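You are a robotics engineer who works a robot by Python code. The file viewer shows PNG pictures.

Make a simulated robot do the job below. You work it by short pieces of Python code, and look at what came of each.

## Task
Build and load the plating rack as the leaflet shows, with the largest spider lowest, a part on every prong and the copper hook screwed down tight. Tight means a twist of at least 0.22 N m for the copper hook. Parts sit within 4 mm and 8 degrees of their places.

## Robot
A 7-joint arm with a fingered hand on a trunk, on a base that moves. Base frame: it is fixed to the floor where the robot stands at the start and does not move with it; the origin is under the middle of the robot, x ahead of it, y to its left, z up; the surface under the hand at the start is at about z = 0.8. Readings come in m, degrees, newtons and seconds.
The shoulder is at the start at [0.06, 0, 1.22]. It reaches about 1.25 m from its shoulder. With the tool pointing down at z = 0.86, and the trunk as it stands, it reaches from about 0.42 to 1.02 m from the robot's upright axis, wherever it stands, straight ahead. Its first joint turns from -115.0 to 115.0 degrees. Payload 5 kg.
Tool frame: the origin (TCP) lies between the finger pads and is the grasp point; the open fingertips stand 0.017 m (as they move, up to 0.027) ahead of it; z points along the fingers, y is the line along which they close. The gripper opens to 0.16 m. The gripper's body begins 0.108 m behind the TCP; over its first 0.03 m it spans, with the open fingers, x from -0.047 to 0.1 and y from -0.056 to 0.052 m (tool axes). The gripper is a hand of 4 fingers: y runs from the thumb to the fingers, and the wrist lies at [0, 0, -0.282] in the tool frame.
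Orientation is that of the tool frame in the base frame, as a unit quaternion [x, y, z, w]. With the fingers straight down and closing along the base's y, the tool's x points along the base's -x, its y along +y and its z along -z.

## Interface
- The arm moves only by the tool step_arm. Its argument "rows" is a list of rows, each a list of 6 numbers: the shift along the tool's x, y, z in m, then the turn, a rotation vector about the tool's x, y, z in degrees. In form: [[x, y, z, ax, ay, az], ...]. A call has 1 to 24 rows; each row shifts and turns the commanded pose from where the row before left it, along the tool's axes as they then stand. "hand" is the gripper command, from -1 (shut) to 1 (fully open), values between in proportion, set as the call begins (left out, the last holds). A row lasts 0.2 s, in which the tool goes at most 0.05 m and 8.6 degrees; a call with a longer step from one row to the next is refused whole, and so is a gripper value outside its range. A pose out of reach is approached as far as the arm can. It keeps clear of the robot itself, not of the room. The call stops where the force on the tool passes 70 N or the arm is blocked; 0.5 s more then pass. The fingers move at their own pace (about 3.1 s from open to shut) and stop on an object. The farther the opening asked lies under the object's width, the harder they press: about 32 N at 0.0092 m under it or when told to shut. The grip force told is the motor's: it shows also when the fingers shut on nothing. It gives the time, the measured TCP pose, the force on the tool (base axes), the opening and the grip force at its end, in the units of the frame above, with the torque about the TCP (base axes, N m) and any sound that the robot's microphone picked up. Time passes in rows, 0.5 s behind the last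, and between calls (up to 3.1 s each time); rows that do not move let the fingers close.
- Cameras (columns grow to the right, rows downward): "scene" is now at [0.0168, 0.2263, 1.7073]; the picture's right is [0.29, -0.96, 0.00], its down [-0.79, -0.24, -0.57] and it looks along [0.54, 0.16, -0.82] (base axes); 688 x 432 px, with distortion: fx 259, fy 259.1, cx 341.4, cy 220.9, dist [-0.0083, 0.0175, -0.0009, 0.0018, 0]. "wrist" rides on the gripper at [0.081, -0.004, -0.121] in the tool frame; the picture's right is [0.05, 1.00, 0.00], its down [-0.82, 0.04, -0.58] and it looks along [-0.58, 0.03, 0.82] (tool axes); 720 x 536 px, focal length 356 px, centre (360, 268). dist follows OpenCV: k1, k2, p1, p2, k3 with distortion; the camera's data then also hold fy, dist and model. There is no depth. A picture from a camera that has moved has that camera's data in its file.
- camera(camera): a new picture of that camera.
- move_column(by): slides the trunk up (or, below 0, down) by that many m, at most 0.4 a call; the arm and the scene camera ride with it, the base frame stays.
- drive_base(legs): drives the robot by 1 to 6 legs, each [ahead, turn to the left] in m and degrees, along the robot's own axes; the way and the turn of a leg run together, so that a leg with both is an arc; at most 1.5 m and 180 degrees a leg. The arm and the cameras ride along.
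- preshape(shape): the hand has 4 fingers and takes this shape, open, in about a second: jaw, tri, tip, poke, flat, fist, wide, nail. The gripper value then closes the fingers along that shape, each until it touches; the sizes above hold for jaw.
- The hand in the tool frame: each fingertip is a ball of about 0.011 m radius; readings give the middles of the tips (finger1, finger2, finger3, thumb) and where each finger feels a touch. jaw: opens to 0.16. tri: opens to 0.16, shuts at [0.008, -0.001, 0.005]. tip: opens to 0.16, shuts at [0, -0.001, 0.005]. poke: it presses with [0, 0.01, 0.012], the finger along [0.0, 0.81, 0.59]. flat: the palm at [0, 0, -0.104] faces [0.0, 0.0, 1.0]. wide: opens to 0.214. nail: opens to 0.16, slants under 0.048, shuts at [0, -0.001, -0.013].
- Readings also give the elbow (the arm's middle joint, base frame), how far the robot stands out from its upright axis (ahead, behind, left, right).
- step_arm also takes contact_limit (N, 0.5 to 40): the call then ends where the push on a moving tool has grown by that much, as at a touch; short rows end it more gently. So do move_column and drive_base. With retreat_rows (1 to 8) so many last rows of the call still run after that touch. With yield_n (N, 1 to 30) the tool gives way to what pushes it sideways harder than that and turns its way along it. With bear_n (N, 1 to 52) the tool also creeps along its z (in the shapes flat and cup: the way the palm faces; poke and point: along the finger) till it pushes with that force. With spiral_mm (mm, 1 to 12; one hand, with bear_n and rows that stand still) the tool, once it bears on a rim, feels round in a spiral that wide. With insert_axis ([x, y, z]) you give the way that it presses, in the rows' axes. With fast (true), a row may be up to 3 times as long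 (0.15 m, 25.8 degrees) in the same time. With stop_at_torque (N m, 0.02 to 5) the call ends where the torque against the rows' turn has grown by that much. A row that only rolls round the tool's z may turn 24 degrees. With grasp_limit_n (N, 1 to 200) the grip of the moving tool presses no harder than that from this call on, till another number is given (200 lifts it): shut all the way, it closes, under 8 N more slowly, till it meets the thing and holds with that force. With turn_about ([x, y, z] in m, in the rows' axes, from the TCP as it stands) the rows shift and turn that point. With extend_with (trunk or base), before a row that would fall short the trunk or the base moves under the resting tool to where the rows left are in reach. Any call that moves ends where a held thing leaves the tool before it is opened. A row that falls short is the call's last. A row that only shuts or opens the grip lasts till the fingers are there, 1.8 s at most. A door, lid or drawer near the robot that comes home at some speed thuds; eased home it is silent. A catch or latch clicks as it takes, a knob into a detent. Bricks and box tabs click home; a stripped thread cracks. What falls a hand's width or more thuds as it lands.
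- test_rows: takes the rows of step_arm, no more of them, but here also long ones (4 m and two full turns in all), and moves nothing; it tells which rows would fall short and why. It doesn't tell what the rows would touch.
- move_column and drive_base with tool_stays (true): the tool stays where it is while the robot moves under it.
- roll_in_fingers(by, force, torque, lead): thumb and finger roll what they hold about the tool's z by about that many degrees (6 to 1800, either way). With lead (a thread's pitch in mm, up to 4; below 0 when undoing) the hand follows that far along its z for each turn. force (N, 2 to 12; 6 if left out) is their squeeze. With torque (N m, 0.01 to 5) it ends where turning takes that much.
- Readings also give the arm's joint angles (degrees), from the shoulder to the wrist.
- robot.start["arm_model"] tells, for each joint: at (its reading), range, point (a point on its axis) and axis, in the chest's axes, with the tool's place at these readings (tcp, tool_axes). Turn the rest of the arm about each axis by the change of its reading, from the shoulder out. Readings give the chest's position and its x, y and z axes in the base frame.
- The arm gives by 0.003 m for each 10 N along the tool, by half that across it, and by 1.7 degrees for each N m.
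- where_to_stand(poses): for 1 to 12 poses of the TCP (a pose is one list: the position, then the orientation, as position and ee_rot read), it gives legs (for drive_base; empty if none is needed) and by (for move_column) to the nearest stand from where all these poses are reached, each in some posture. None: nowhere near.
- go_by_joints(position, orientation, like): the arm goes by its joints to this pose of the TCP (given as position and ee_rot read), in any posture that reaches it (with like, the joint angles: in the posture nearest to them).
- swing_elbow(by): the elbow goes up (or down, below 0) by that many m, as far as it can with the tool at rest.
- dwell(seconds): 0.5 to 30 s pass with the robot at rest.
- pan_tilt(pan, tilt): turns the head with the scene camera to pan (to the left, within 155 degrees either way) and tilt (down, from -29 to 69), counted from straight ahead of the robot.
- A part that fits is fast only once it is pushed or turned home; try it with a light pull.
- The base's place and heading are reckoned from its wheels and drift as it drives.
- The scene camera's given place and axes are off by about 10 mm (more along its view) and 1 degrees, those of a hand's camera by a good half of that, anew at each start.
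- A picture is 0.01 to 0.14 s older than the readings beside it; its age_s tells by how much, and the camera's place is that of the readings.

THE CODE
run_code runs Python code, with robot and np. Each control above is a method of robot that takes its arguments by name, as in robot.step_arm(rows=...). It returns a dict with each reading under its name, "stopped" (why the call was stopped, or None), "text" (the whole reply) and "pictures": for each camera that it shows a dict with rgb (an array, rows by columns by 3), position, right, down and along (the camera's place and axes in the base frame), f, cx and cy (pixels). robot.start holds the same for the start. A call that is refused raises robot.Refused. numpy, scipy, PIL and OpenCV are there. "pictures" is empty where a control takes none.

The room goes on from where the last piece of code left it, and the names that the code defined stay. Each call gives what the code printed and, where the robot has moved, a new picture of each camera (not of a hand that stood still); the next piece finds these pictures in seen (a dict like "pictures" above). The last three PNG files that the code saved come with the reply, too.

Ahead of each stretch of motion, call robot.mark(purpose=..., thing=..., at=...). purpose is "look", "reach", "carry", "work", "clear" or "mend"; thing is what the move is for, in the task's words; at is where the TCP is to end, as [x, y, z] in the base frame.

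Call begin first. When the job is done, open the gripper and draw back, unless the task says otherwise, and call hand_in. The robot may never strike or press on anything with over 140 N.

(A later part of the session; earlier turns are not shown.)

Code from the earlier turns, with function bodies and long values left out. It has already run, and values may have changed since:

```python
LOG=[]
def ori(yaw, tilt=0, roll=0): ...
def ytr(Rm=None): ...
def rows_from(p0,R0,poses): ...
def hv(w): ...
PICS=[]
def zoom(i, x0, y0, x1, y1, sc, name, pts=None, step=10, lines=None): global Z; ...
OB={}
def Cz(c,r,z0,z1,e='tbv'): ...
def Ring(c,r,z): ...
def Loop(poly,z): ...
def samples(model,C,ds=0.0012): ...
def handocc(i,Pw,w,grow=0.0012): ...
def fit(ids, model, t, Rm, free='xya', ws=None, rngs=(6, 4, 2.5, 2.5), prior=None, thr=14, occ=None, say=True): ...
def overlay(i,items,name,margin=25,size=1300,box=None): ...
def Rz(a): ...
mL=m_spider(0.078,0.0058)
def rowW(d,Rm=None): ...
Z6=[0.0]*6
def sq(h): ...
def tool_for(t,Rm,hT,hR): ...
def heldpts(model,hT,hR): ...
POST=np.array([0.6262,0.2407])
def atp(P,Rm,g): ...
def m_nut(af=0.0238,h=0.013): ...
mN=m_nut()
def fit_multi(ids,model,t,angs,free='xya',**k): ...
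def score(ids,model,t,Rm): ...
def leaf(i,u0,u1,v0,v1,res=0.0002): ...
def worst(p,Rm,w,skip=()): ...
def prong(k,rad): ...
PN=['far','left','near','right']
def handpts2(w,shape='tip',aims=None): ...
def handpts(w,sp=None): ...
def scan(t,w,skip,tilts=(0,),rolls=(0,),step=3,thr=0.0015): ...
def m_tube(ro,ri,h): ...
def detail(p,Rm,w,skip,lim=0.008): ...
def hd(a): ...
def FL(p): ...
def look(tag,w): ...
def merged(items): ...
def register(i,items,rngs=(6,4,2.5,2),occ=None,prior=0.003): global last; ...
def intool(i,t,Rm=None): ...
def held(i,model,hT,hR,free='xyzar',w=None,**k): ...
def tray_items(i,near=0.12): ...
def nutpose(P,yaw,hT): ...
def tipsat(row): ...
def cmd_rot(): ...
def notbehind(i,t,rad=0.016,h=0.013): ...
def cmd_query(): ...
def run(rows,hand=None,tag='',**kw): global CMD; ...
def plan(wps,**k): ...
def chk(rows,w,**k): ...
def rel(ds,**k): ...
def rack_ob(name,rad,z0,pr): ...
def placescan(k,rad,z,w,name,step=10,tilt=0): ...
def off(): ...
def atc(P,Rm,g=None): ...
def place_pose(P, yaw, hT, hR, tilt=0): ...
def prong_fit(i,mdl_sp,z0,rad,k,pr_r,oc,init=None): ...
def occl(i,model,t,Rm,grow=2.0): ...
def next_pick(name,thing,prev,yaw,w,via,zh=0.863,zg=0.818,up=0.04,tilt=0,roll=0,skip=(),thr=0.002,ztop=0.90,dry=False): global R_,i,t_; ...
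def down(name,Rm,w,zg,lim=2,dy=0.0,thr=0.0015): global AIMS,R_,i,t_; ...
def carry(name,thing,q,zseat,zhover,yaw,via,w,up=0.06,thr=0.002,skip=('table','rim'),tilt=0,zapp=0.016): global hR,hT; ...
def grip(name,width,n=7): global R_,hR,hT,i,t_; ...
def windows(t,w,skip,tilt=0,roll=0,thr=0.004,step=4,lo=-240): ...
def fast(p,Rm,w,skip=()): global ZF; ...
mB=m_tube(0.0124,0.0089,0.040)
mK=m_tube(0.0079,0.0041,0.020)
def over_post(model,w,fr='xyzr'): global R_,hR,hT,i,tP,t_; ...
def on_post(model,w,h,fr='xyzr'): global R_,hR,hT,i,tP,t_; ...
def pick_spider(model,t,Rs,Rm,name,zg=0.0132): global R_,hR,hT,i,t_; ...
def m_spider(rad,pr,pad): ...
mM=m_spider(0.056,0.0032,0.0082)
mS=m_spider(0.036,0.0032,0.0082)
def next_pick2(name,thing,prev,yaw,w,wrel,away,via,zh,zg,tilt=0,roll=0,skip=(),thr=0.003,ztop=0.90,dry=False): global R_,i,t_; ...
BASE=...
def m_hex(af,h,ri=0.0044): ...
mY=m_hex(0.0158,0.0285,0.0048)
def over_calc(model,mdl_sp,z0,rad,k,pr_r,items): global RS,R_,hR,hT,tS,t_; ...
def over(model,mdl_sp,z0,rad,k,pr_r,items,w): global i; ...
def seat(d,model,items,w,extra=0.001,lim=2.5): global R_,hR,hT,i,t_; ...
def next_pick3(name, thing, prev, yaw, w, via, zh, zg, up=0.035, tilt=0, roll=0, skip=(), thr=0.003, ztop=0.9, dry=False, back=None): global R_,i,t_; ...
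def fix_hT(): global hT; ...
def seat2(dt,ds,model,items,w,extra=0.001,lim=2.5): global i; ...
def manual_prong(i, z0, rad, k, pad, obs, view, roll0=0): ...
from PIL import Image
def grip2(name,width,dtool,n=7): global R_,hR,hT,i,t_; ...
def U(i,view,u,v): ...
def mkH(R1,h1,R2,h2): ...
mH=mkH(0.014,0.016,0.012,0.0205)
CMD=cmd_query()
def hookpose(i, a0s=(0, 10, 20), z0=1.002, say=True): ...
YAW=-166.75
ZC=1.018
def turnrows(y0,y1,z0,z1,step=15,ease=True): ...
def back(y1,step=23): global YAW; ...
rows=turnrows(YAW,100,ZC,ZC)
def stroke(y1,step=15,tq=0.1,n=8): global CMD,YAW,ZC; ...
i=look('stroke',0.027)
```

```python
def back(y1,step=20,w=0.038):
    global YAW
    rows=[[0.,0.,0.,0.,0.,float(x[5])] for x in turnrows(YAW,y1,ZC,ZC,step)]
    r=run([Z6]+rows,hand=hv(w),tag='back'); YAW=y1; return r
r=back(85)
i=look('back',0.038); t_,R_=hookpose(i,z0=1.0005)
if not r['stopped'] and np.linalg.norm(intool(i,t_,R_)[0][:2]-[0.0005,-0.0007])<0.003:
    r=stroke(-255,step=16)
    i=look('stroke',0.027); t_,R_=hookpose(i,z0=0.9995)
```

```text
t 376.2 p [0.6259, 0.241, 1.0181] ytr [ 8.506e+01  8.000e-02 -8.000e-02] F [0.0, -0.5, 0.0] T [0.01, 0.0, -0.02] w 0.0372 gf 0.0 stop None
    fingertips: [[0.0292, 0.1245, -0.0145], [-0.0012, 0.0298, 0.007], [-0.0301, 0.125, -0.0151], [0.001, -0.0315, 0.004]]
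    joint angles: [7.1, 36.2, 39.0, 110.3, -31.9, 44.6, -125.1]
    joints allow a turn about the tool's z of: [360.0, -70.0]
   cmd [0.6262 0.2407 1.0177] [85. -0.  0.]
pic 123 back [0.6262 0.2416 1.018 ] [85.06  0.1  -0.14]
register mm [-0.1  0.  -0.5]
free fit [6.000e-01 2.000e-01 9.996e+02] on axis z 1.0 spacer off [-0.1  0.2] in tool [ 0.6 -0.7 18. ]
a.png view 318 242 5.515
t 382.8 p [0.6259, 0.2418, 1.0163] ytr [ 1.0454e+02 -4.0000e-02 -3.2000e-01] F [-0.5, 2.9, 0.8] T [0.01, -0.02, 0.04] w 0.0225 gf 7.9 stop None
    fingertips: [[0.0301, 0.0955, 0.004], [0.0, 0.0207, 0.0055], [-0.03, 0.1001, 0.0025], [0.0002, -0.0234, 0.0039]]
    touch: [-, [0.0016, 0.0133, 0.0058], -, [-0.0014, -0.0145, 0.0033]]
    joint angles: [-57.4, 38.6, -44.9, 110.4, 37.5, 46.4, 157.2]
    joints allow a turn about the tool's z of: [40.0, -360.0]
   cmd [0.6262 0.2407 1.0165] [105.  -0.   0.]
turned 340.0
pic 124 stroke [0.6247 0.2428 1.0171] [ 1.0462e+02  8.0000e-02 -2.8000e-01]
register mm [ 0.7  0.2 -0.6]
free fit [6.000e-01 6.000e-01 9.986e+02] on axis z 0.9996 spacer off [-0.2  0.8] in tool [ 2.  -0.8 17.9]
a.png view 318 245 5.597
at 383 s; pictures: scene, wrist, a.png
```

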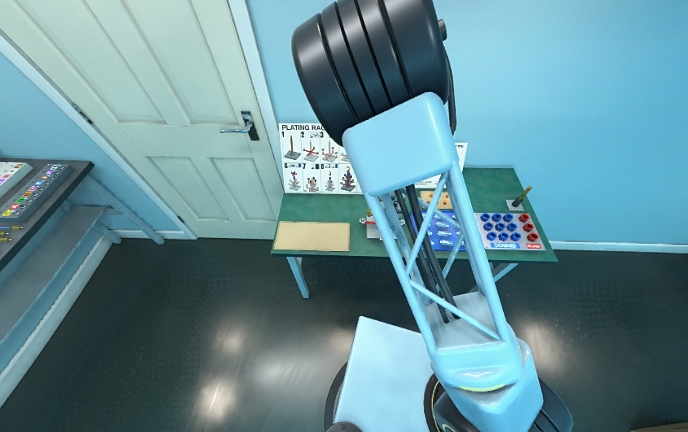

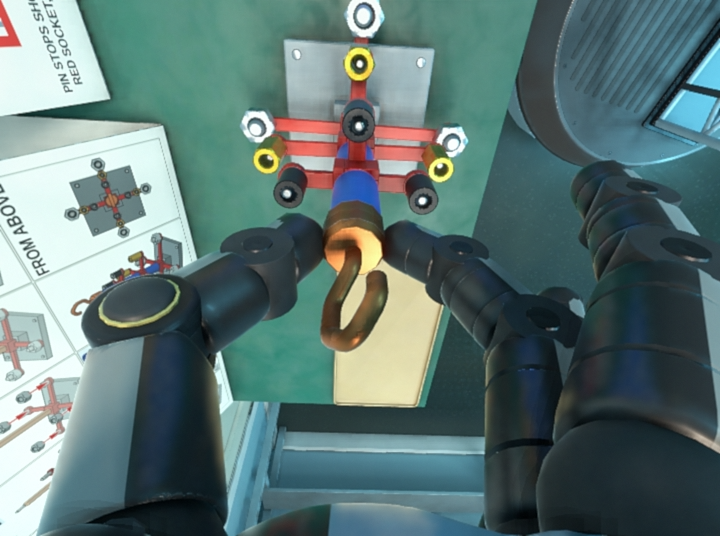

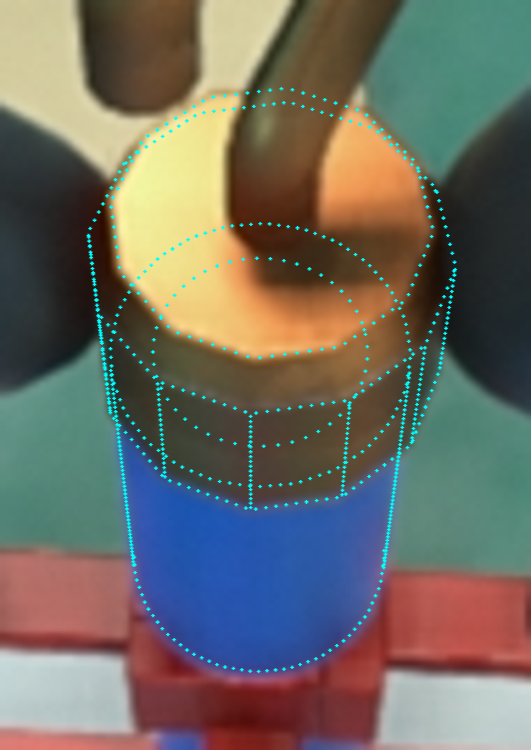

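```python
ims=[PICS[j]['p']['rgb'][170:370,300:410] for j in (121,122,123,124)]
Image.fromarray(np.hstack(ims)[::-1,::-1]).resize((1540,700),Image.BICUBIC).save('b.png')
print(LOG[-1]['r']['text'])
```

```text
time: 382.8
position: [0.6259, 0.2418, 1.0163]
ee_rot: [0.791, -0.612, 0.002, -0.002]
contact_force: [-0.5, 2.9, 0.8]
wrist_torque: [0.01, -0.02, 0.04]
grip_width: 0.0225
gripper_force: 7.9
shape: tip
fingertips: [[0.0301, 0.0955, 0.004], [0.0, 0.0207, 0.0055], [-0.03, 0.1001, 0.0025], [0.0002, -0.0234, 0.0039]]
touch: [-, [0.0016, 0.0133, 0.0058], -, [-0.0014, -0.0145, 0.0033]]
joint angles: [-57.4, 38.6, -44.9, 110.4, 37.5, 46.4, 157.2]
elbow: [0.2662, 0.266, 1.591]
joints allow a turn about the tool's z of: [40.0, -360.0]
trunk travel left (down, up): [-0.574, 0.416]
robot x, y, heading: [-0.001, 0.0014, -0.0]
stands out: [0.706, 0.31, 0.35, 0.35]
chest position: [-0.0, -0.0, 1.2182]
chest axes: [[1.0, 0.0002, -0.0001], [-0.0002, 1.0, -0.0002], [0.0001, 0.0002, 1.0]]
head pan, tilt: [16.7, 55.6]
at 383 s; pictures: b.png
```

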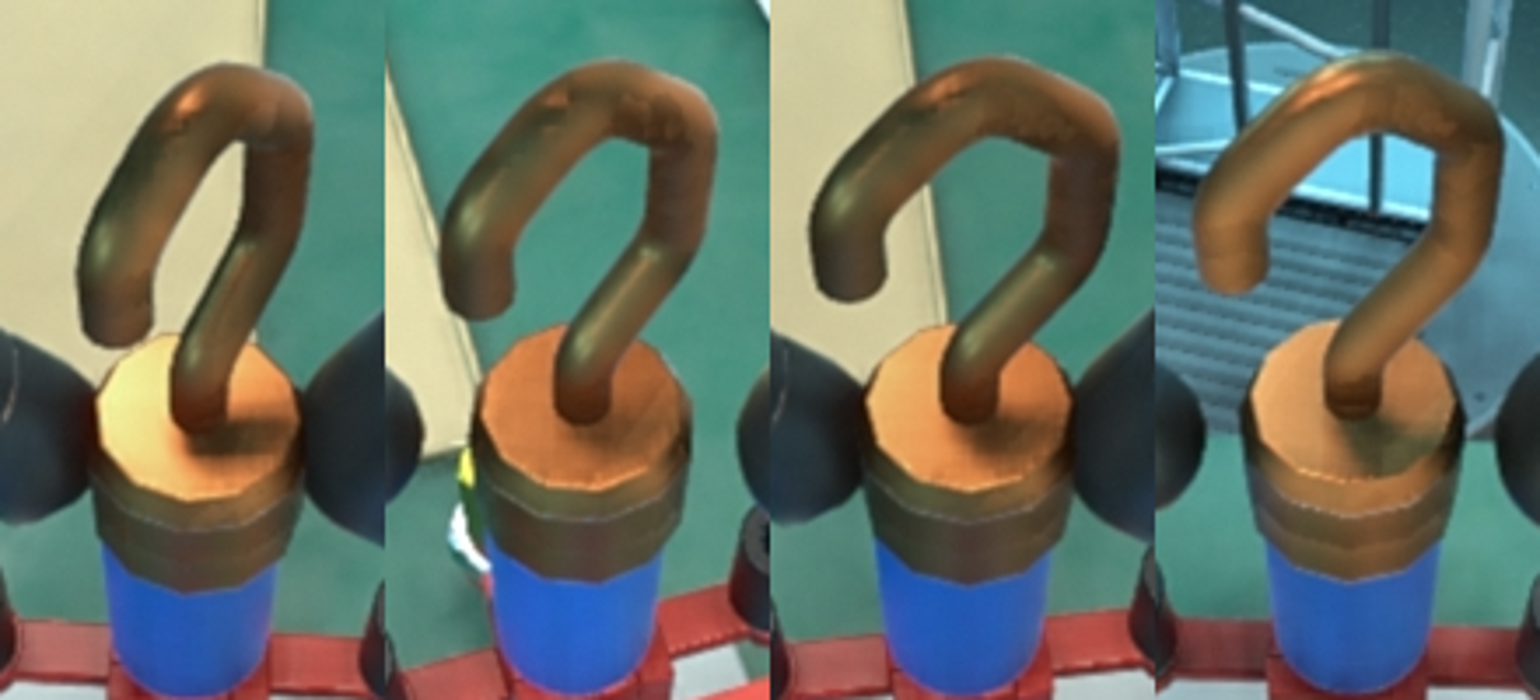

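```python
r=run([Z6]+[[0,0,0,0,0,2.0]]*15,hand=hv(0.017),grasp_limit_n=20,stop_at_torque=0.28,tag='tighten')
print(r['text'])
y=ytr(CMD[1])[0]; y+=360*round((YAW-15-y)/360); print('turned',YAW-y); YAW=y
i=look('tight',0.027)
ims=[PICS[j]['p']['rgb'][170:370,300:410] for j in (i,124)]
Image.fromarray(np.hstack(ims)[::-1,::-1]).resize((880,800),Image.BICUBIC).save('b.png')
```

```text
t 386.4 p [0.6273, 0.2419, 1.0159] ytr [74.98  0.14  0.18] F [2.3, 3.8, -0.4] T [0.04, 0.03, 0.05] w 0.0227 gf 20.0 stop None
    fingertips: [[0.0302, 0.0957, 0.0049], [0.0002, 0.0189, 0.0061], [-0.0304, 0.0951, 0.004], [0.0004, -0.0233, 0.003]]
    touch: [-, [0.0007, 0.0129, 0.0053], -, [-0.0013, -0.0139, 0.0029]]
    joint angles: [-69.6, 51.6, -65.8, 110.2, 56.8, 59.1, 172.3]
    joints allow a turn about the tool's z of: [10.0, -360.0]
   cmd [0.6262 0.2407 1.0165] [75. -0.  0.]
time: 386.4
position: [0.6273, 0.2419, 1.0159]
ee_rot: [-0.609, 0.794, 0.002, 0.0]
contact_force: [2.3, 3.8, -0.4]
wrist_torque: [0.04, 0.03, 0.05]
grip_width: 0.0227
gripper_force: 20.0
shape: tip
fingertips: [[0.0302, 0.0957, 0.0049], [0.0002, 0.0189, 0.0061], [-0.0304, 0.0951, 0.004], [0.0004, -0.0233, 0.003]]
touch: [-, [0.0007, 0.0129, 0.0053], -, [-0.0013, -0.0139, 0.0029]]
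joint angles: [-69.6, 51.6, -65.8, 110.2, 56.8, 59.1, 172.3]
elbow: [0.2353, 0.3635, 1.5164]
joints allow a turn about the tool's z of: [10.0, -360.0]
trunk travel left (down, up): [-0.574, 0.416]
robot x, y, heading: [-0.001, 0.0014, -0.0]
stands out: [0.707, 0.31, 0.457, 0.35]
chest position: [0.0003, 0.0001, 1.2186]
chest axes: [[1.0, 0.0, -0.0003], [0.0, 1.0, -0.0003], [0.0003, 0.0003, 1.0]]
head pan, tilt: [16.7, 55.6]
turned 30.0
pic 125 tight [0.6263 0.2424 1.0156] [75.    0.24  0.09]
at 386 s; pictures: scene, wrist, b.png
```

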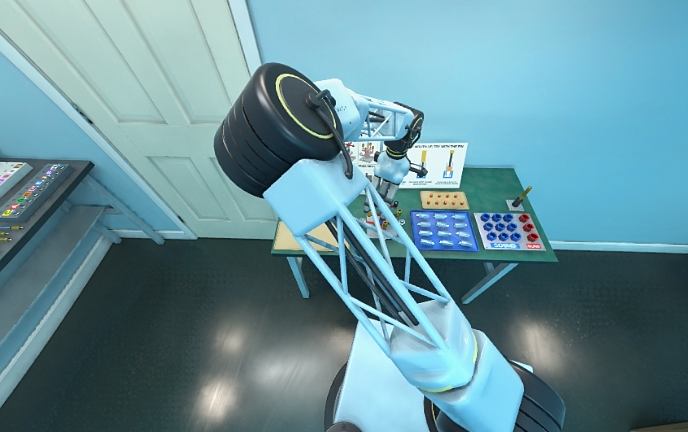

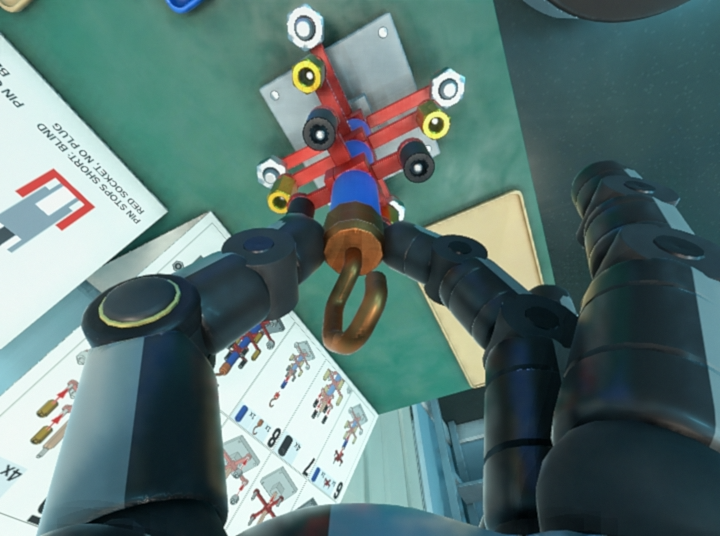

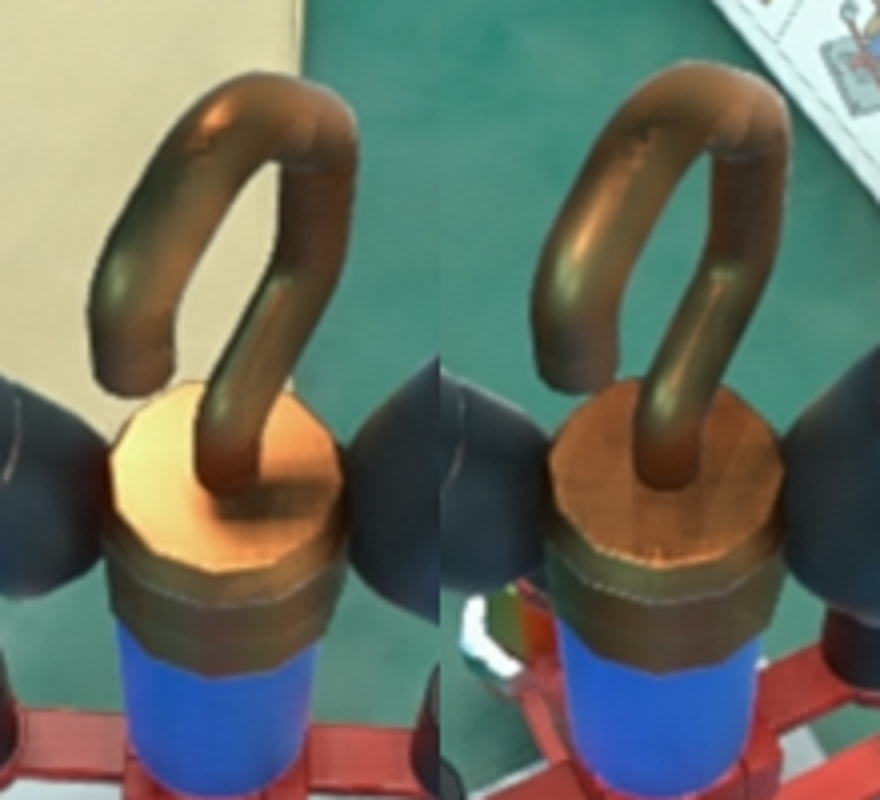

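```python
ZC=1.016
r=back(40)
i=look('back',0.038); t_,R_=hookpose(i,z0=0.999)
if not r['stopped'] and np.linalg.norm(intool(i,t_,R_)[0][:2]-[0.0005,-0.0007])<0.003:
    r=stroke(-230,step=10,tq=0.12,n=12)
    i=look('stroke',0.027); t_,R_=hookpose(i,z0=0.9985)
    ims=[PICS[j]['p']['rgb'][170:370,300:410] for j in (i,i-1)]
    Image.fromarray(np.hstack(ims)[::-1,::-1]).resize((880,800),Image.BICUBIC).save('b.png')
```

```text
t 392.3 p [0.6258, 0.242, 1.0171] ytr [39.99  0.07 -0.15] F [-0.8, -0.4, -0.4] T [0.02, -0.01, 0.04] w 0.0397 gf 0.1 stop None
    fingertips: [[0.0307, 0.1233, -0.0128], [0.0007, 0.029, 0.0063], [-0.0302, 0.1246, -0.0153], [0.0002, -0.0317, 0.0036]]
    joint angles: [-15.4, 30.7, 9.8, 110.5, -8.2, 39.3, -100.0]
    joints allow a turn about the tool's z of: [330.0, -120.0]
   cmd [0.6262 0.2407 1.0165] [40. -0.  0.]
pic 126 back [0.6261 0.2412 1.0167] [40.18  0.2  -0.23]
register mm [ 0.2  0.3 -0.5]
free fit [ 4.000e-01 -9.000e-01  9.996e+02] on axis z 0.9989 spacer off [-1.7 -2.1] in tool [ 0.9 -1.4 16.5]
a.png view 319 241 5.319
t 400.0 p [0.6264, 0.241, 1.0156] ytr [ 1.2969e+02 -1.0000e-01  2.1000e-01] F [3.2, 0.2, 0.6] T [-0.04, 0.04, 0.02] w 0.0235 gf 5.0 stop None
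    fingertips: [[0.0298, 0.0943, 0.0046], [-0.0004, 0.0211, 0.0061], [-0.0298, 0.094, 0.003], [0.0004, -0.0238, 0.0045]]
    touch: [-, [0.0011, 0.0116, 0.0061], -, [-0.0009, -0.015, 0.0025]]
    joint angles: [-64.2, 44.4, -55.6, 110.3, 47.0, 51.8, 124.7]
    joints allow a turn about the tool's z of: [60.0, -360.0]
   cmd [0.6262 0.2407 1.0151] [130.  -0.   0.]
turned 270.0
pic 127 stroke [0.6244 0.242  1.0152] [ 1.2971e+02 -5.0000e-02  2.1000e-01]
register mm [ 0.5 -0.8 -0.5]
free fit [3.000e-01 5.000e-01 9.973e+02] on axis z 0.9977 spacer off [-0.4  0.8] in tool [ 1.  -1.3 17.4]
a.png view 319 243 5.639
at 400 s; pictures: scene, wrist, a.png, b.png
```

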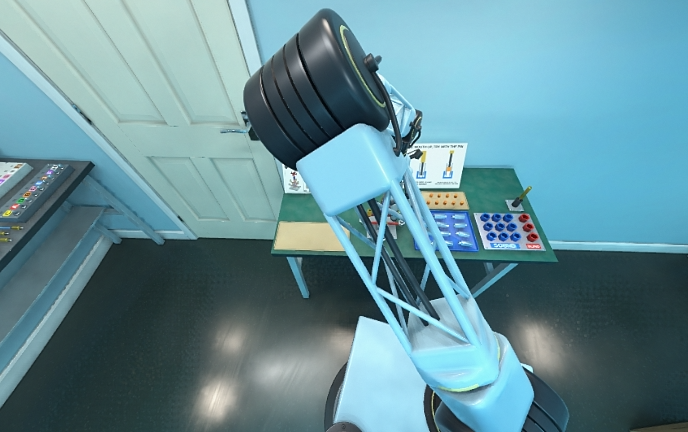

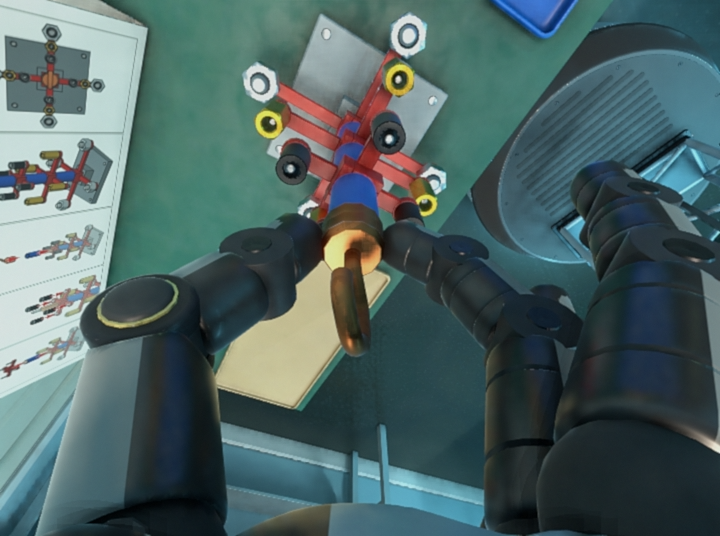

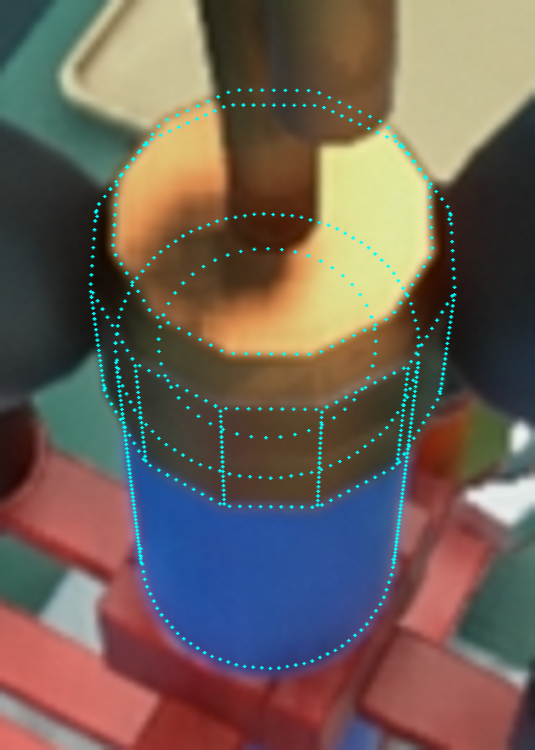

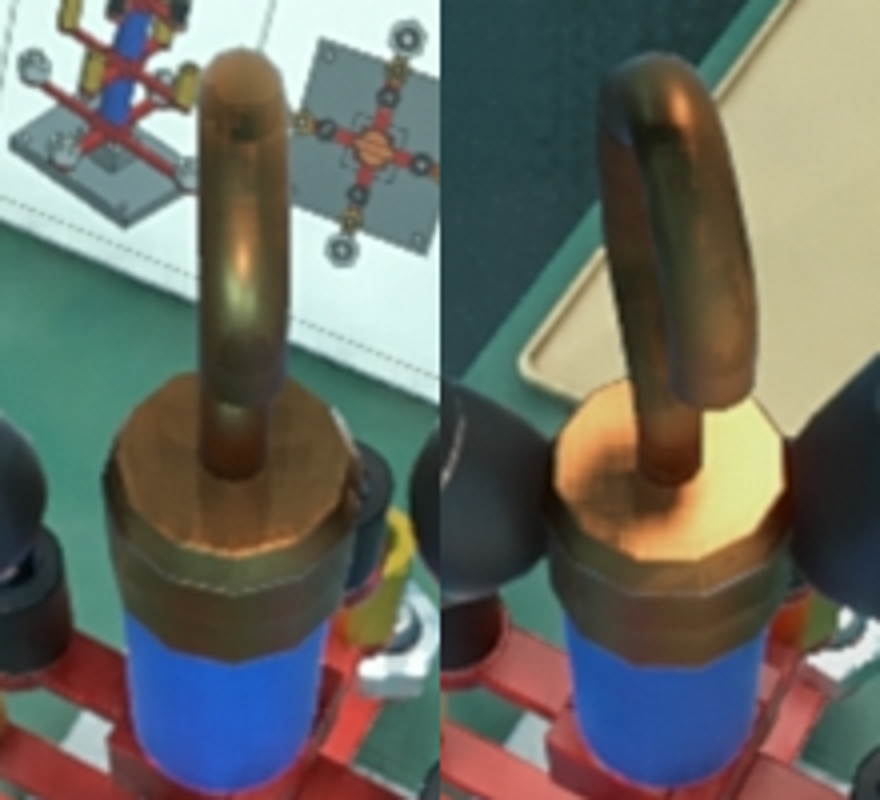

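```python
def back(y1,step=20,w=0.038,dz=0):
    global YAW,ZC
    rows=[[0.,0.,float(x[2]),0.,0.,float(x[5])] for x in turnrows(YAW,y1,ZC,ZC+dz,step)]
    r=run([Z6]+rows,hand=hv(w),tag='back'); YAW=y1; ZC+=dz; return r
r=back(-20,dz=-0.0026)
i=look('back',0.038); t_,R_=hookpose(i,z0=0.998)
if not r['stopped'] and np.linalg.norm(intool(i,t_,R_)[0][:2]-[0.0005,-0.0007])<0.003:
    r=stroke(-195,step=8.4,tq=0.12,n=16)
    i=look('stroke',0.027); t_,R_=hookpose(i,z0=0.9975)
    ims=[PICS[j]['p']['rgb'][170:370,300:410] for j in (i,i-1)]
    Image.fromarray(np.hstack(ims)[::-1,::-1]).resize((880,800),Image.BICUBIC).save('b.png')
```

```text
t 404.2 p [0.6265, 0.2401, 1.0147] ytr [-19.81   0.38  -0.17] F [-0.1, 0.2, -0.1] T [0.01, -0.01, -0.01] w 0.0371 gf 0.0 stop None
    fingertips: [[0.0291, 0.1237, -0.0153], [0.0004, 0.0288, 0.0063], [-0.0303, 0.1253, -0.0147], [-0.0006, -0.031, 0.0042]]
    joint angles: [-27.6, 30.6, -5.5, 110.6, 4.1, 38.8, -50.5]
    joints allow a turn about the tool's z of: [270.0, -180.0]
   cmd [0.6262 0.2407 1.0125] [-20.  -0.   0.]
pic 128 back [0.6254 0.2414 1.0133] [-19.83   0.26  -0.1 ]
register mm [ 0.6 -1.4  0.4]
free fit [ 2.000e-01 -6.000e-01  9.988e+02] on axis z 0.9993 spacer off [-1.2 -0. ] in tool [-0.2  0.3 14.8]
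a.png view 315 237 5.357
t 407.4 p [0.6271, 0.2419, 1.0125] ytr [-7.718e+01 -7.000e-02  9.000e-02] F [-0.6, 0.4, 0.9] T [0.01, -0.04, 0.11] w 0.0221 gf 16.0 stop stopped in row 10: the torque grew by the amount asked; the commanded pose is now the measured one
    fingertips: [[0.0306, 0.0967, 0.0044], [0.0002, 0.0202, 0.0061], [-0.0297, 0.0945, 0.0046], [0.0003, -0.0229, 0.0043]]
    touch: [-, [-0.0013, 0.0126, 0.0058], -, [0.0019, -0.0139, 0.0045]]
    joint angles: [-38.4, 32.2, -19.4, 110.3, 16.0, 40.0, -3.4]
    joints allow a turn about the tool's z of: [210.0, -230.0]
    stopped in row 10: the torque grew by the amount asked; the commanded pose is now the measured one
   cmd [0.6268 0.2414 1.0128] [-77.55  -0.08   0.09]
turned 57.6
pic 129 stroke [0.6253 0.2413 1.0134] [-7.723e+01 -4.000e-02  1.400e-01]
register mm [ 0.8 -0.4 -0.8]
free fit [-7.000e-01 -4.000e-01  9.983e+02] on axis z 0.9989 spacer off [-1.  -0.5] in tool [-0.5 -0.8 14.2]
a.png view 317 235 5.474
at 407 s; pictures: scene, wrist, a.png, b.png
```

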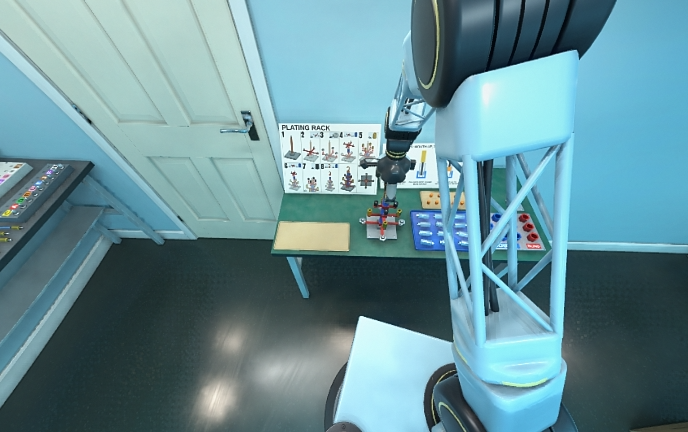

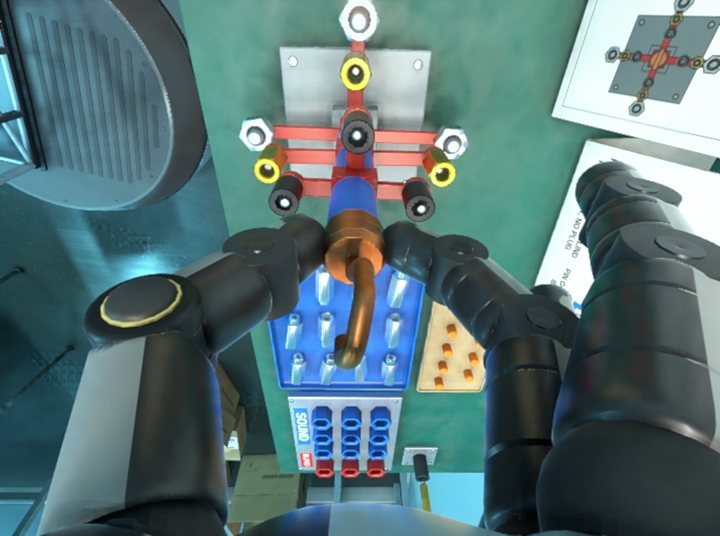

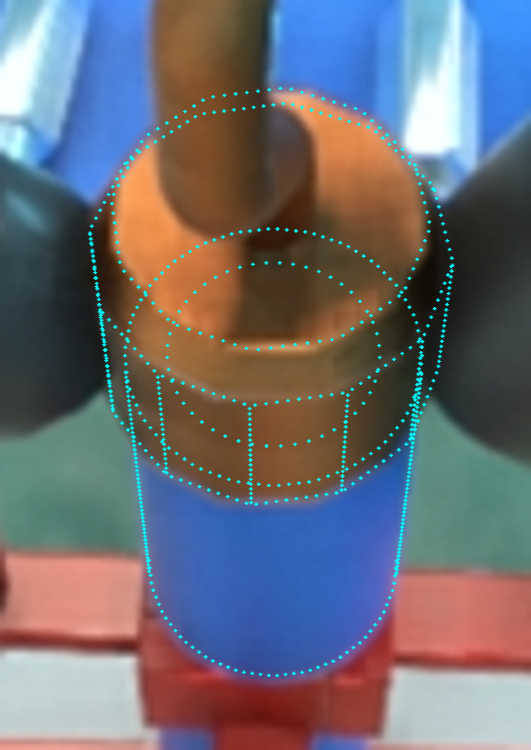

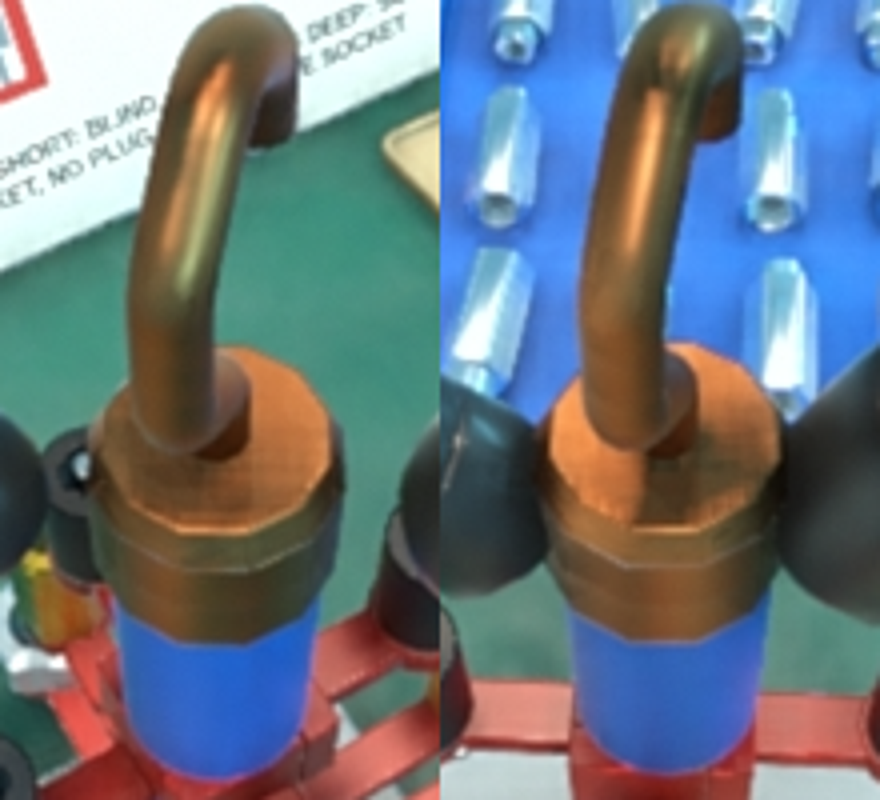

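```python
r=run([Z6]+[[0,0,0,0,0,2.0]]*22,hand=hv(0.015),grasp_limit_n=28,stop_at_torque=0.2,tag='tighten')
y=ytr(CMD[1])[0]; print('turned',YAW-y); YAW=y
i=look('tight',0.027)
for k in range(4): print(robot.camera(camera='wrist').get('wrist_torque'))
ims=[PICS[j]['p']['rgb'][170:380,300:410] for j in (i,129)]
Image.fromarray(np.hstack(ims)[::-1,::-1]).resize((880,840),Image.BICUBIC).save('b.png')
```

```text
t 410.1 p [0.6271, 0.2421, 1.0123] ytr [-86.11  -0.23   0.25] F [-1.2, -1.8, 0.2] T [0.02, -0.04, 0.24] w 0.0221 gf 23.2 stop stopped in row 7: the torque grew by the amount asked; the commanded pose is now the measured one
    fingertips: [[0.0306, 0.0967, 0.0044], [0.0002, 0.0202, 0.0061], [-0.0297, 0.0945, 0.0046], [0.0003, -0.0229, 0.0043]]
    touch: [-, [-0.0006, 0.0134, 0.007], -, [0.002, -0.0137, 0.0043]]
    joint angles: [-40.0, 32.4, -21.4, 110.4, 17.7, 40.1, 4.2]
    joints allow a turn about the tool's z of: [200.0, -240.0]
    stopped in row 7: the torque grew by the amount asked; the commanded pose is now the measured one
   cmd [0.6269 0.2418 1.0122] [-86.76  -0.13   0.36]
turned 9.210000000000008
pic 130 tight [0.6272 0.2415 1.0135] [-8.613e+01 -3.000e-02  2.000e-01]
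None
None
None
None
at 410 s; pictures: scene, wrist, b.png
```

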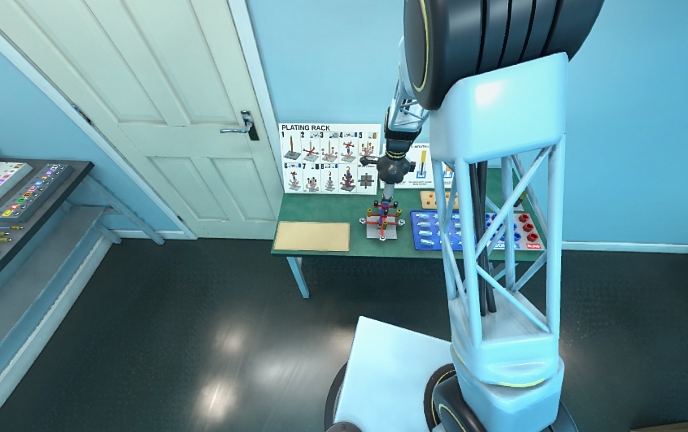

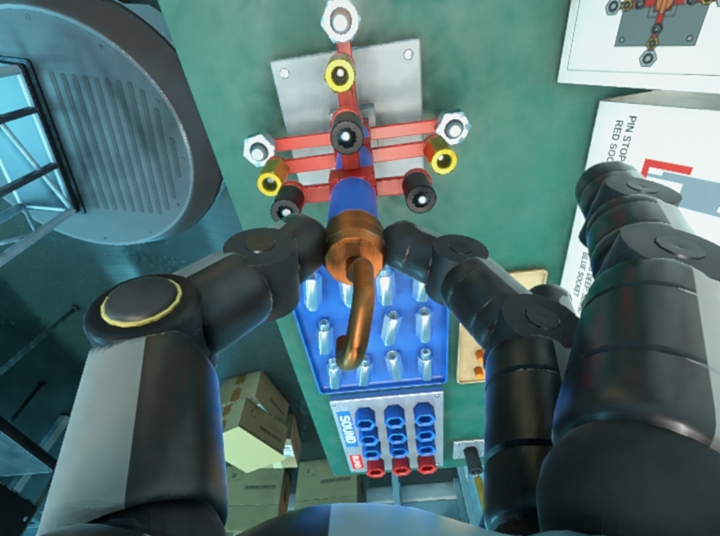

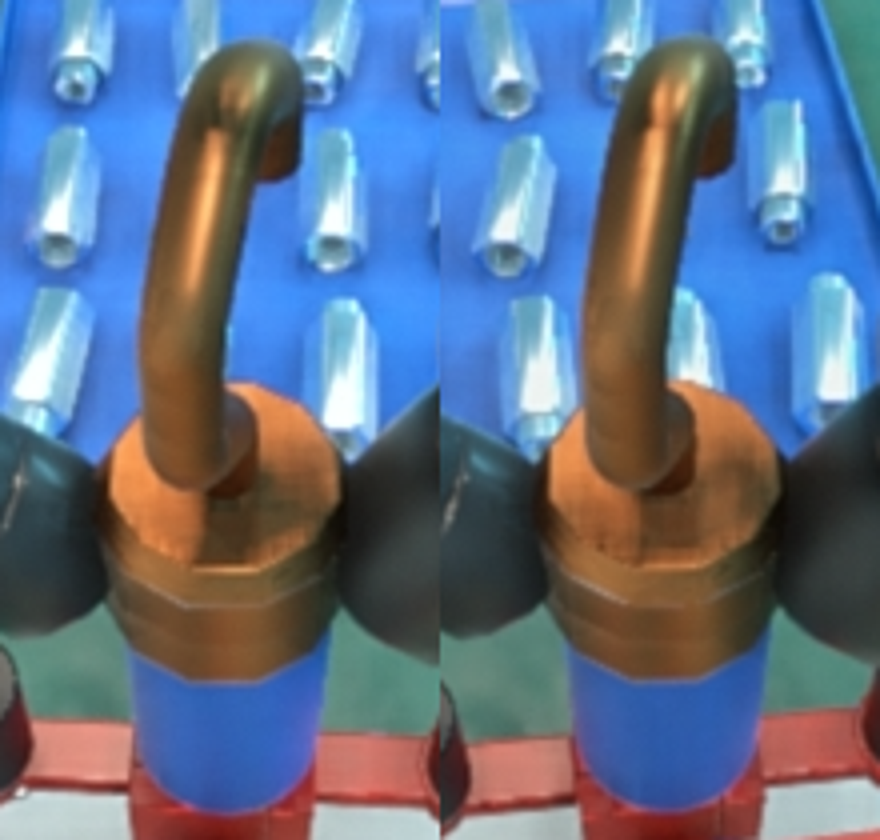

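```python
r=run([[0,0,0,0,0,1.0]]*3,stop_at_torque=0.18,tag='tighten2')
i=look('tight2',0.027)
ims=[PICS[j]['p']['rgb'][170:380,300:410] for j in (i,130)]
Image.fromarray(np.hstack(ims)[::-1,::-1]).resize((880,840),Image.BICUBIC).save('b.png')
# noise of the torque reading with the hand free
T=np.array([l['r']['wrist_torque'][2] for l in LOG if l['tag'].startswith(('over','back')) and 'wrist_torque' in l['r']]); print(T.mean(),T.std(),len(T))
```

```text
t 410.9 p [0.627, 0.2421, 1.0123] ytr [-88.78  -0.16   0.33] F [-0.2, -1.8, 0.8] T [0.01, -0.04, 0.32] w 0.0222 gf 24.2 stop None
    fingertips: [[0.0306, 0.0967, 0.0044], [0.0002, 0.0202, 0.0061], [-0.0297, 0.0945, 0.0046], [0.0003, -0.0229, 0.0043]]
    touch: [-, [-0.0024, 0.0138, 0.0066], -, [0.0005, -0.0144, 0.0046]]
    joint angles: [-40.6, 32.5, -22.1, 110.5, 18.3, 40.1, 6.4]
    joints allow a turn about the tool's z of: [200.0, -250.0]
   cmd [0.6269 0.2418 1.0122] [-89.76  -0.15   0.36]
pic 131 tight2 [0.6256 0.24   1.0128] [-8.882e+01 -2.000e-02  3.700e-01]
-2.0816681711721684e-19 0.02209072203437452 25
at 411 s; pictures: scene, wrist, b.png
```

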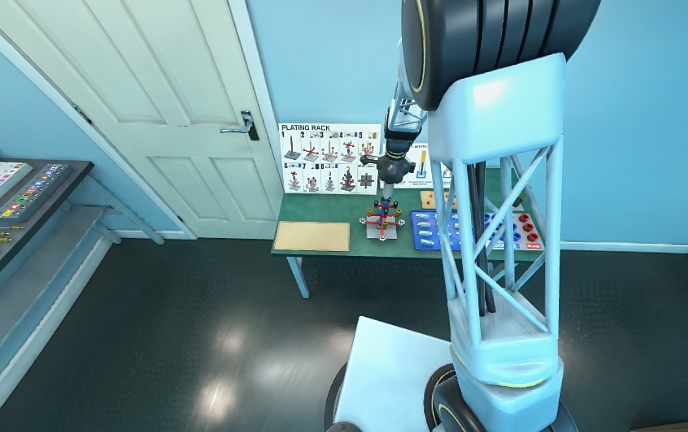

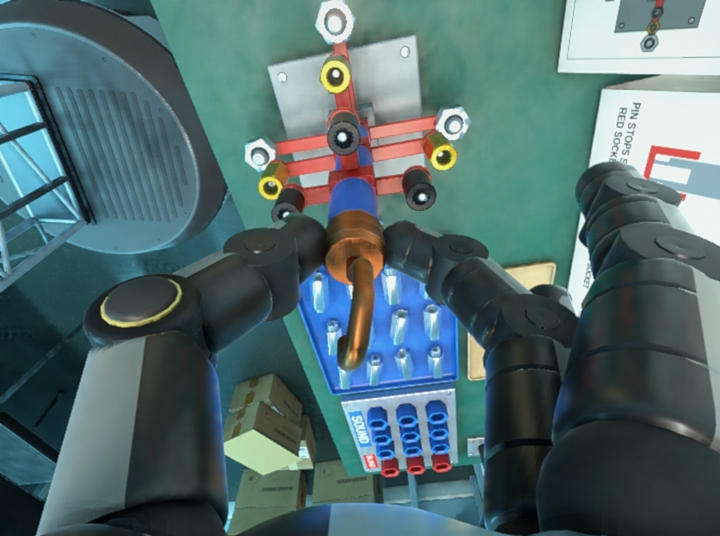

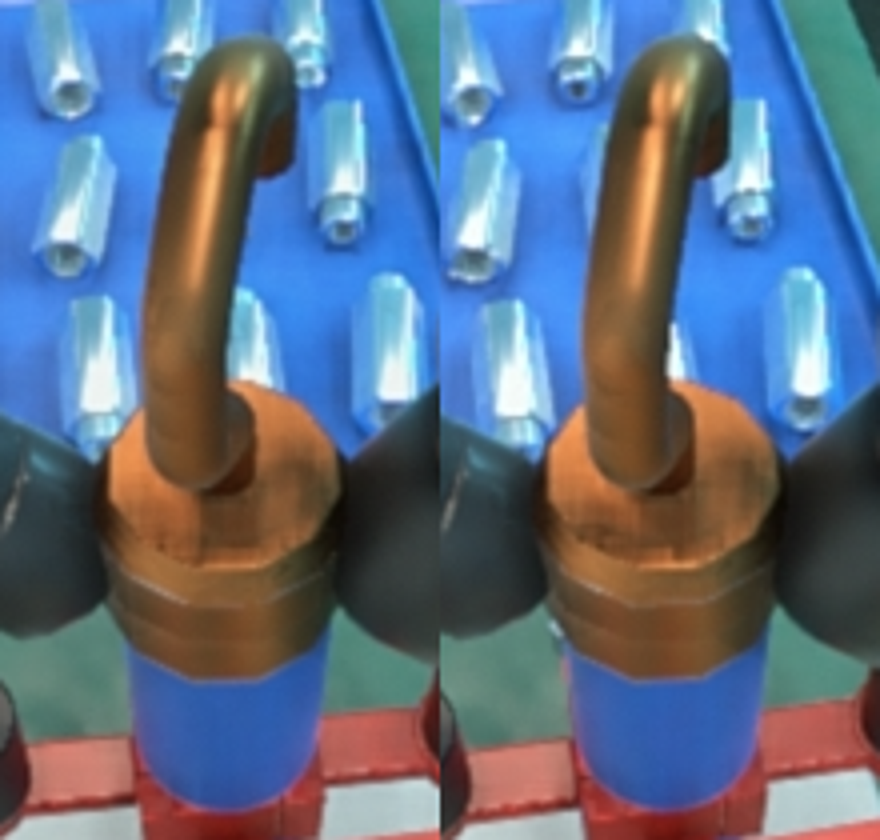

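```python
OB['hook']=[(*POST,0.014,0.998,1.019),(*POST,0.018,1.019,1.072)]
p0,R0=CMD
wps=[(p0+[0,0.02,0.025],R0),(np.array([0.585,0.385,1.075]),ori(-78))]
rows=plan(wps,v0=0.006,acc=0.008,v=0.03,vend=0.006,blend=[0.02])
m=chk(rows,0.09,lim=0.04)
if m>0.008:
    robot.mark(purpose='clear',thing='copper hook',at=FL(wps[-1][0]))
    r=run([Z6]+rows,hand=hv(0.09),grasp_limit_n=200,tag='leave')
    i=look('final',0.09)
    zoom(i,220,180,500,500,4,'b.png')
```

```text
rows 9 end [0.585 0.385 1.075] [-78.  -0.   0.] clear mm: [('hook', np.float64(26.6), 'th', 1), ('bk_far', np.float64(32.5), 'f2', 0), ('bk_near', np.float64(33.0), 'th', 0), ('blue3', np.float64(33.1), 'th', 0), ('spTfar', np.float64(34.2), 'f2', 0), ('spTnear', np.float64(34.9), 'th', 0), ('post', np.float64(38.2), 'th', 0)]
t 415.2 p [0.5832, 0.3864, 1.0751] ytr [-78.07   0.27   0.22] F [0.0, 0.3, -1.1] T [0.05, 0.02, -0.01] w 0.0905 gf 0.1 stop None
    fingertips: [[0.0299, 0.1218, -0.0116], [-0.0002, 0.0557, 0.0076], [-0.0304, 0.1254, -0.0153], [0.0001, -0.0569, 0.0039]]
    joint angles: [-52.1, 30.5, -20.3, 103.2, 13.3, 48.6, 13.6]
    joints allow a turn about the tool's z of: [200.0, -250.0]
   cmd [0.585 0.385 1.075] [-78.  -0.   0.]
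pic 132 final [0.5823 0.3858 1.0752] [-7.802e+01  1.900e-01  3.000e-02]
at 415 s; pictures: scene, wrist, b.png
```

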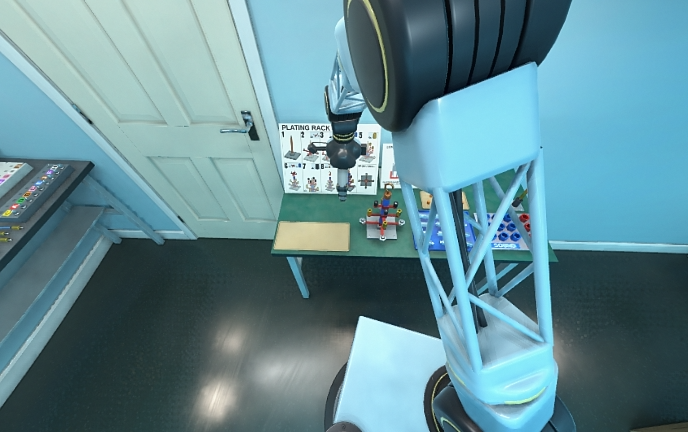

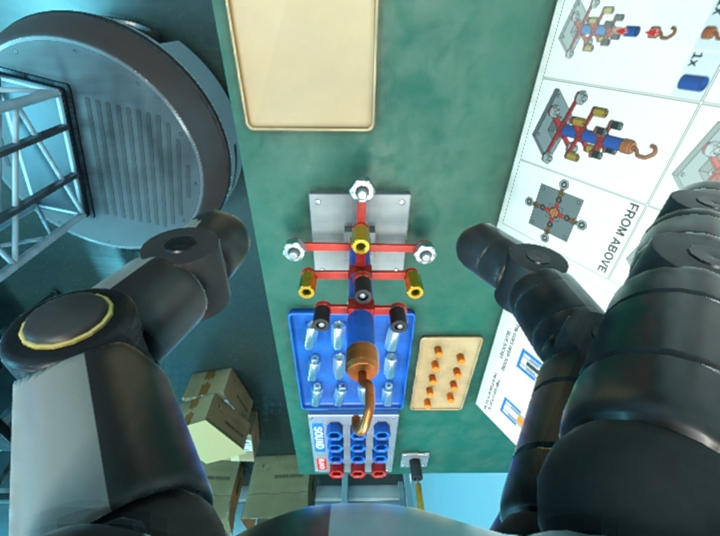

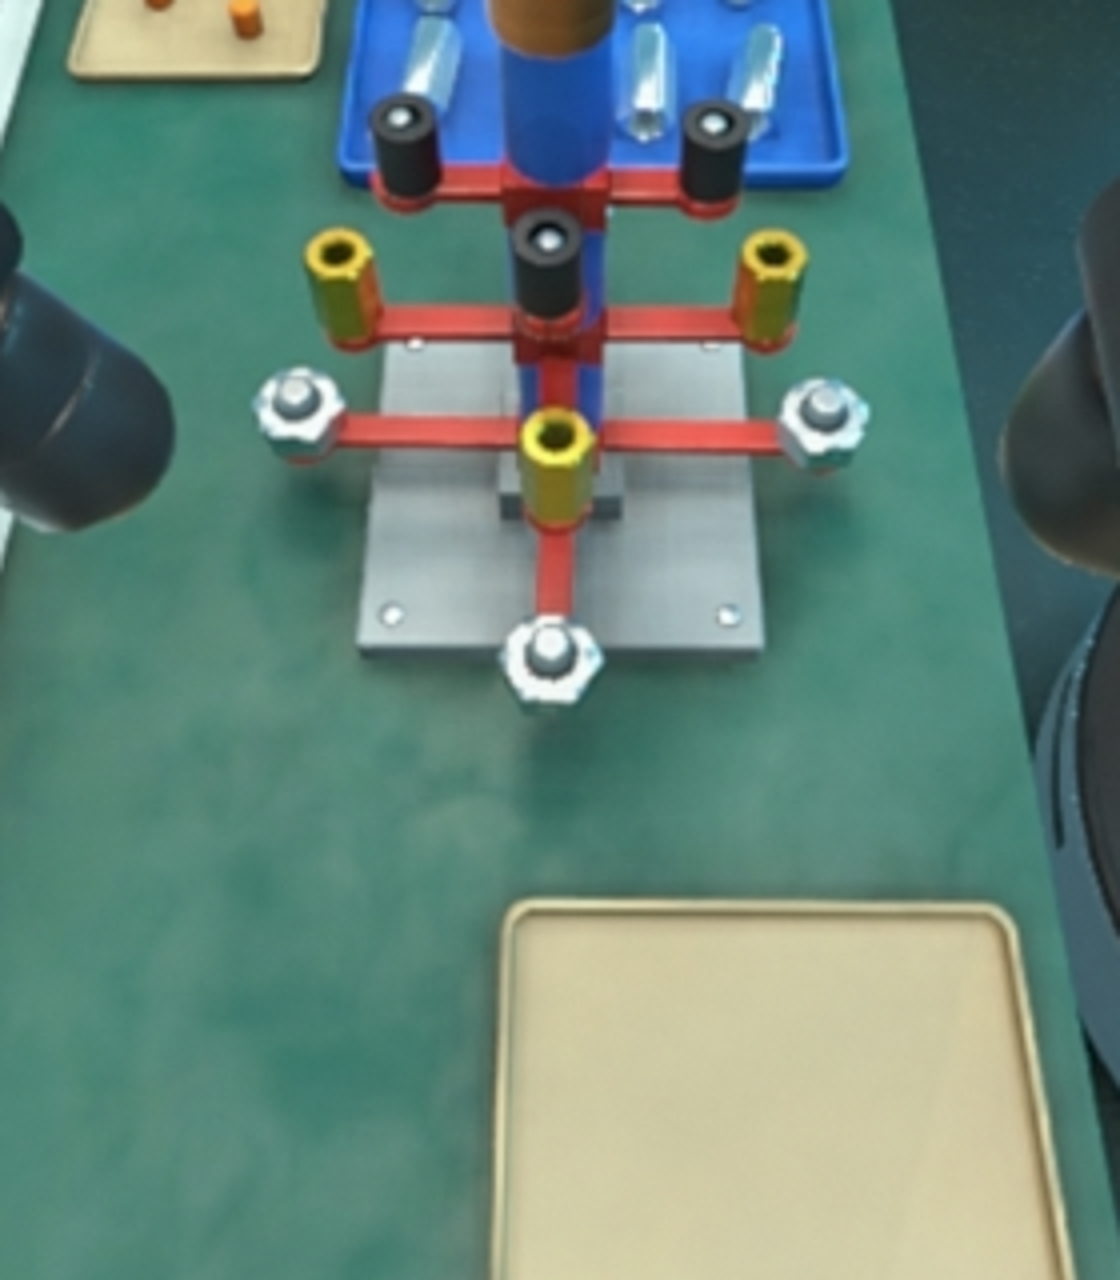

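```python
import io,contextlib
ids=[132,131,129,127,125,124]
with contextlib.redirect_stdout(io.StringIO()):
    for j in ids: register(j,BASE,occ=occl(j,mH,np.r_[POST,0.998],Rz(0)))
items=[]
for nm,m,z0 in (('L',mL,0.830),('M',mM,0.886),('S',mS,0.9425)):
    t,Rm=fit([132,131,124],m,[*POST,z0],Rz(14),'xyzar',rngs=(3,2,2),prior=np.array([0.001,0.001,0.001,0.05,0.05,0.05]),occ=lambda P,uv:np.linalg.norm(P[:,:2]-POST,axis=1)>0.018,say=False)
    print('spider',nm,np.round((t-[*POST,z0])*1e3,1),np.round(Rm.as_euler('ZYX',degrees=True)-[14,0,0],1))
print([ (n,np.round(OB[n][0],4)) for n in OB if n.startswith('nut')])
radL=np.linalg.norm(np.array(OB['nut_far'][0][:2])-POST)
for nm,m,rad,z0 in (('nut',mN,radL,0.834),('brass',mY,0.056,0.890),('bush',mK,0.036,0.9465)):
    for k in range(4):
        use={0:[132,131,127,124],1:[132,131,129],2:[132,131,125,124],3:[127,125,124]}[k]
        t0=np.r_[prong(k,rad),z0]
        t,Rm=fit(use,m,t0,Rz(14),'xyza' if nm!='bush' else 'xyz',rngs=(3,2,2),say=False)
        print(nm,PN[k],np.round((t-t0)*1e3,1),round(Rm.as_euler('ZYX',degrees=True)[0]-14,1)); items.append((m,t,Rm))
overlay(132,items,'a.png',margin=20,size=1100)
s0=robot.start['pictures']['scene']['rgb']; s1=robot.camera(camera='scene')['pictures']['scene']['rgb']
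Image.fromarray(np.vstack([s0[110:275,260:570],s1[110:275,260:570]])).resize((1240,1320),Image.BICUBIC).save('b.png')
zoom(132,280,90,440,380,4,'c.png')
```

```text
spider L [0.5 0.  1.3] [-1.  -0.1  0.1]
spider M [ 0.1 -0.2  0.3] [ 0.  -0.8 -0.2]
spider S [ 0.1  0.2 -0.4] [-0.5 -0.4  0.5]
[('nut_right', array([0.6451, 0.165 , 0.0135, 0.834 , 0.8475])), ('nut_near', array([0.5505, 0.2218, 0.0135, 0.834 , 0.8475])), ('nut_left', array([0.6073, 0.3164, 0.0135, 0.834 , 0.8475])), ('nut_far', array([0.7019, 0.2596, 0.0135, 0.834 , 0.8475]))]
nut far [ 0.8 -1.5  2. ] 0.2
nut left [1.4 1.1 1.9] -3.3
nut near [-0.1  1.8  1.9] 7.5
nut right [-1.5 -0.4  1.8] -1.4
brass far [ 0.7 -0.1  1.2] 7.2
brass left [-0.4 -0.8  0.5] -11.0
brass near [ 0.7  0.  -0.1] 2.0
brass right [ 1.2 -0.5 -0.3] 0.6
bush far [-0.6 -0.2  1.4] 0.0
bush left [ 1.1 -0.8  0.7] 0.0
bush near [-0.7  0.2  0.2] 0.0
bush right [ 0.5 -0.6  1. ] 0.0
a.png view 262 156 3.7
at 415 s; pictures: a.png, b.png, c.png
```

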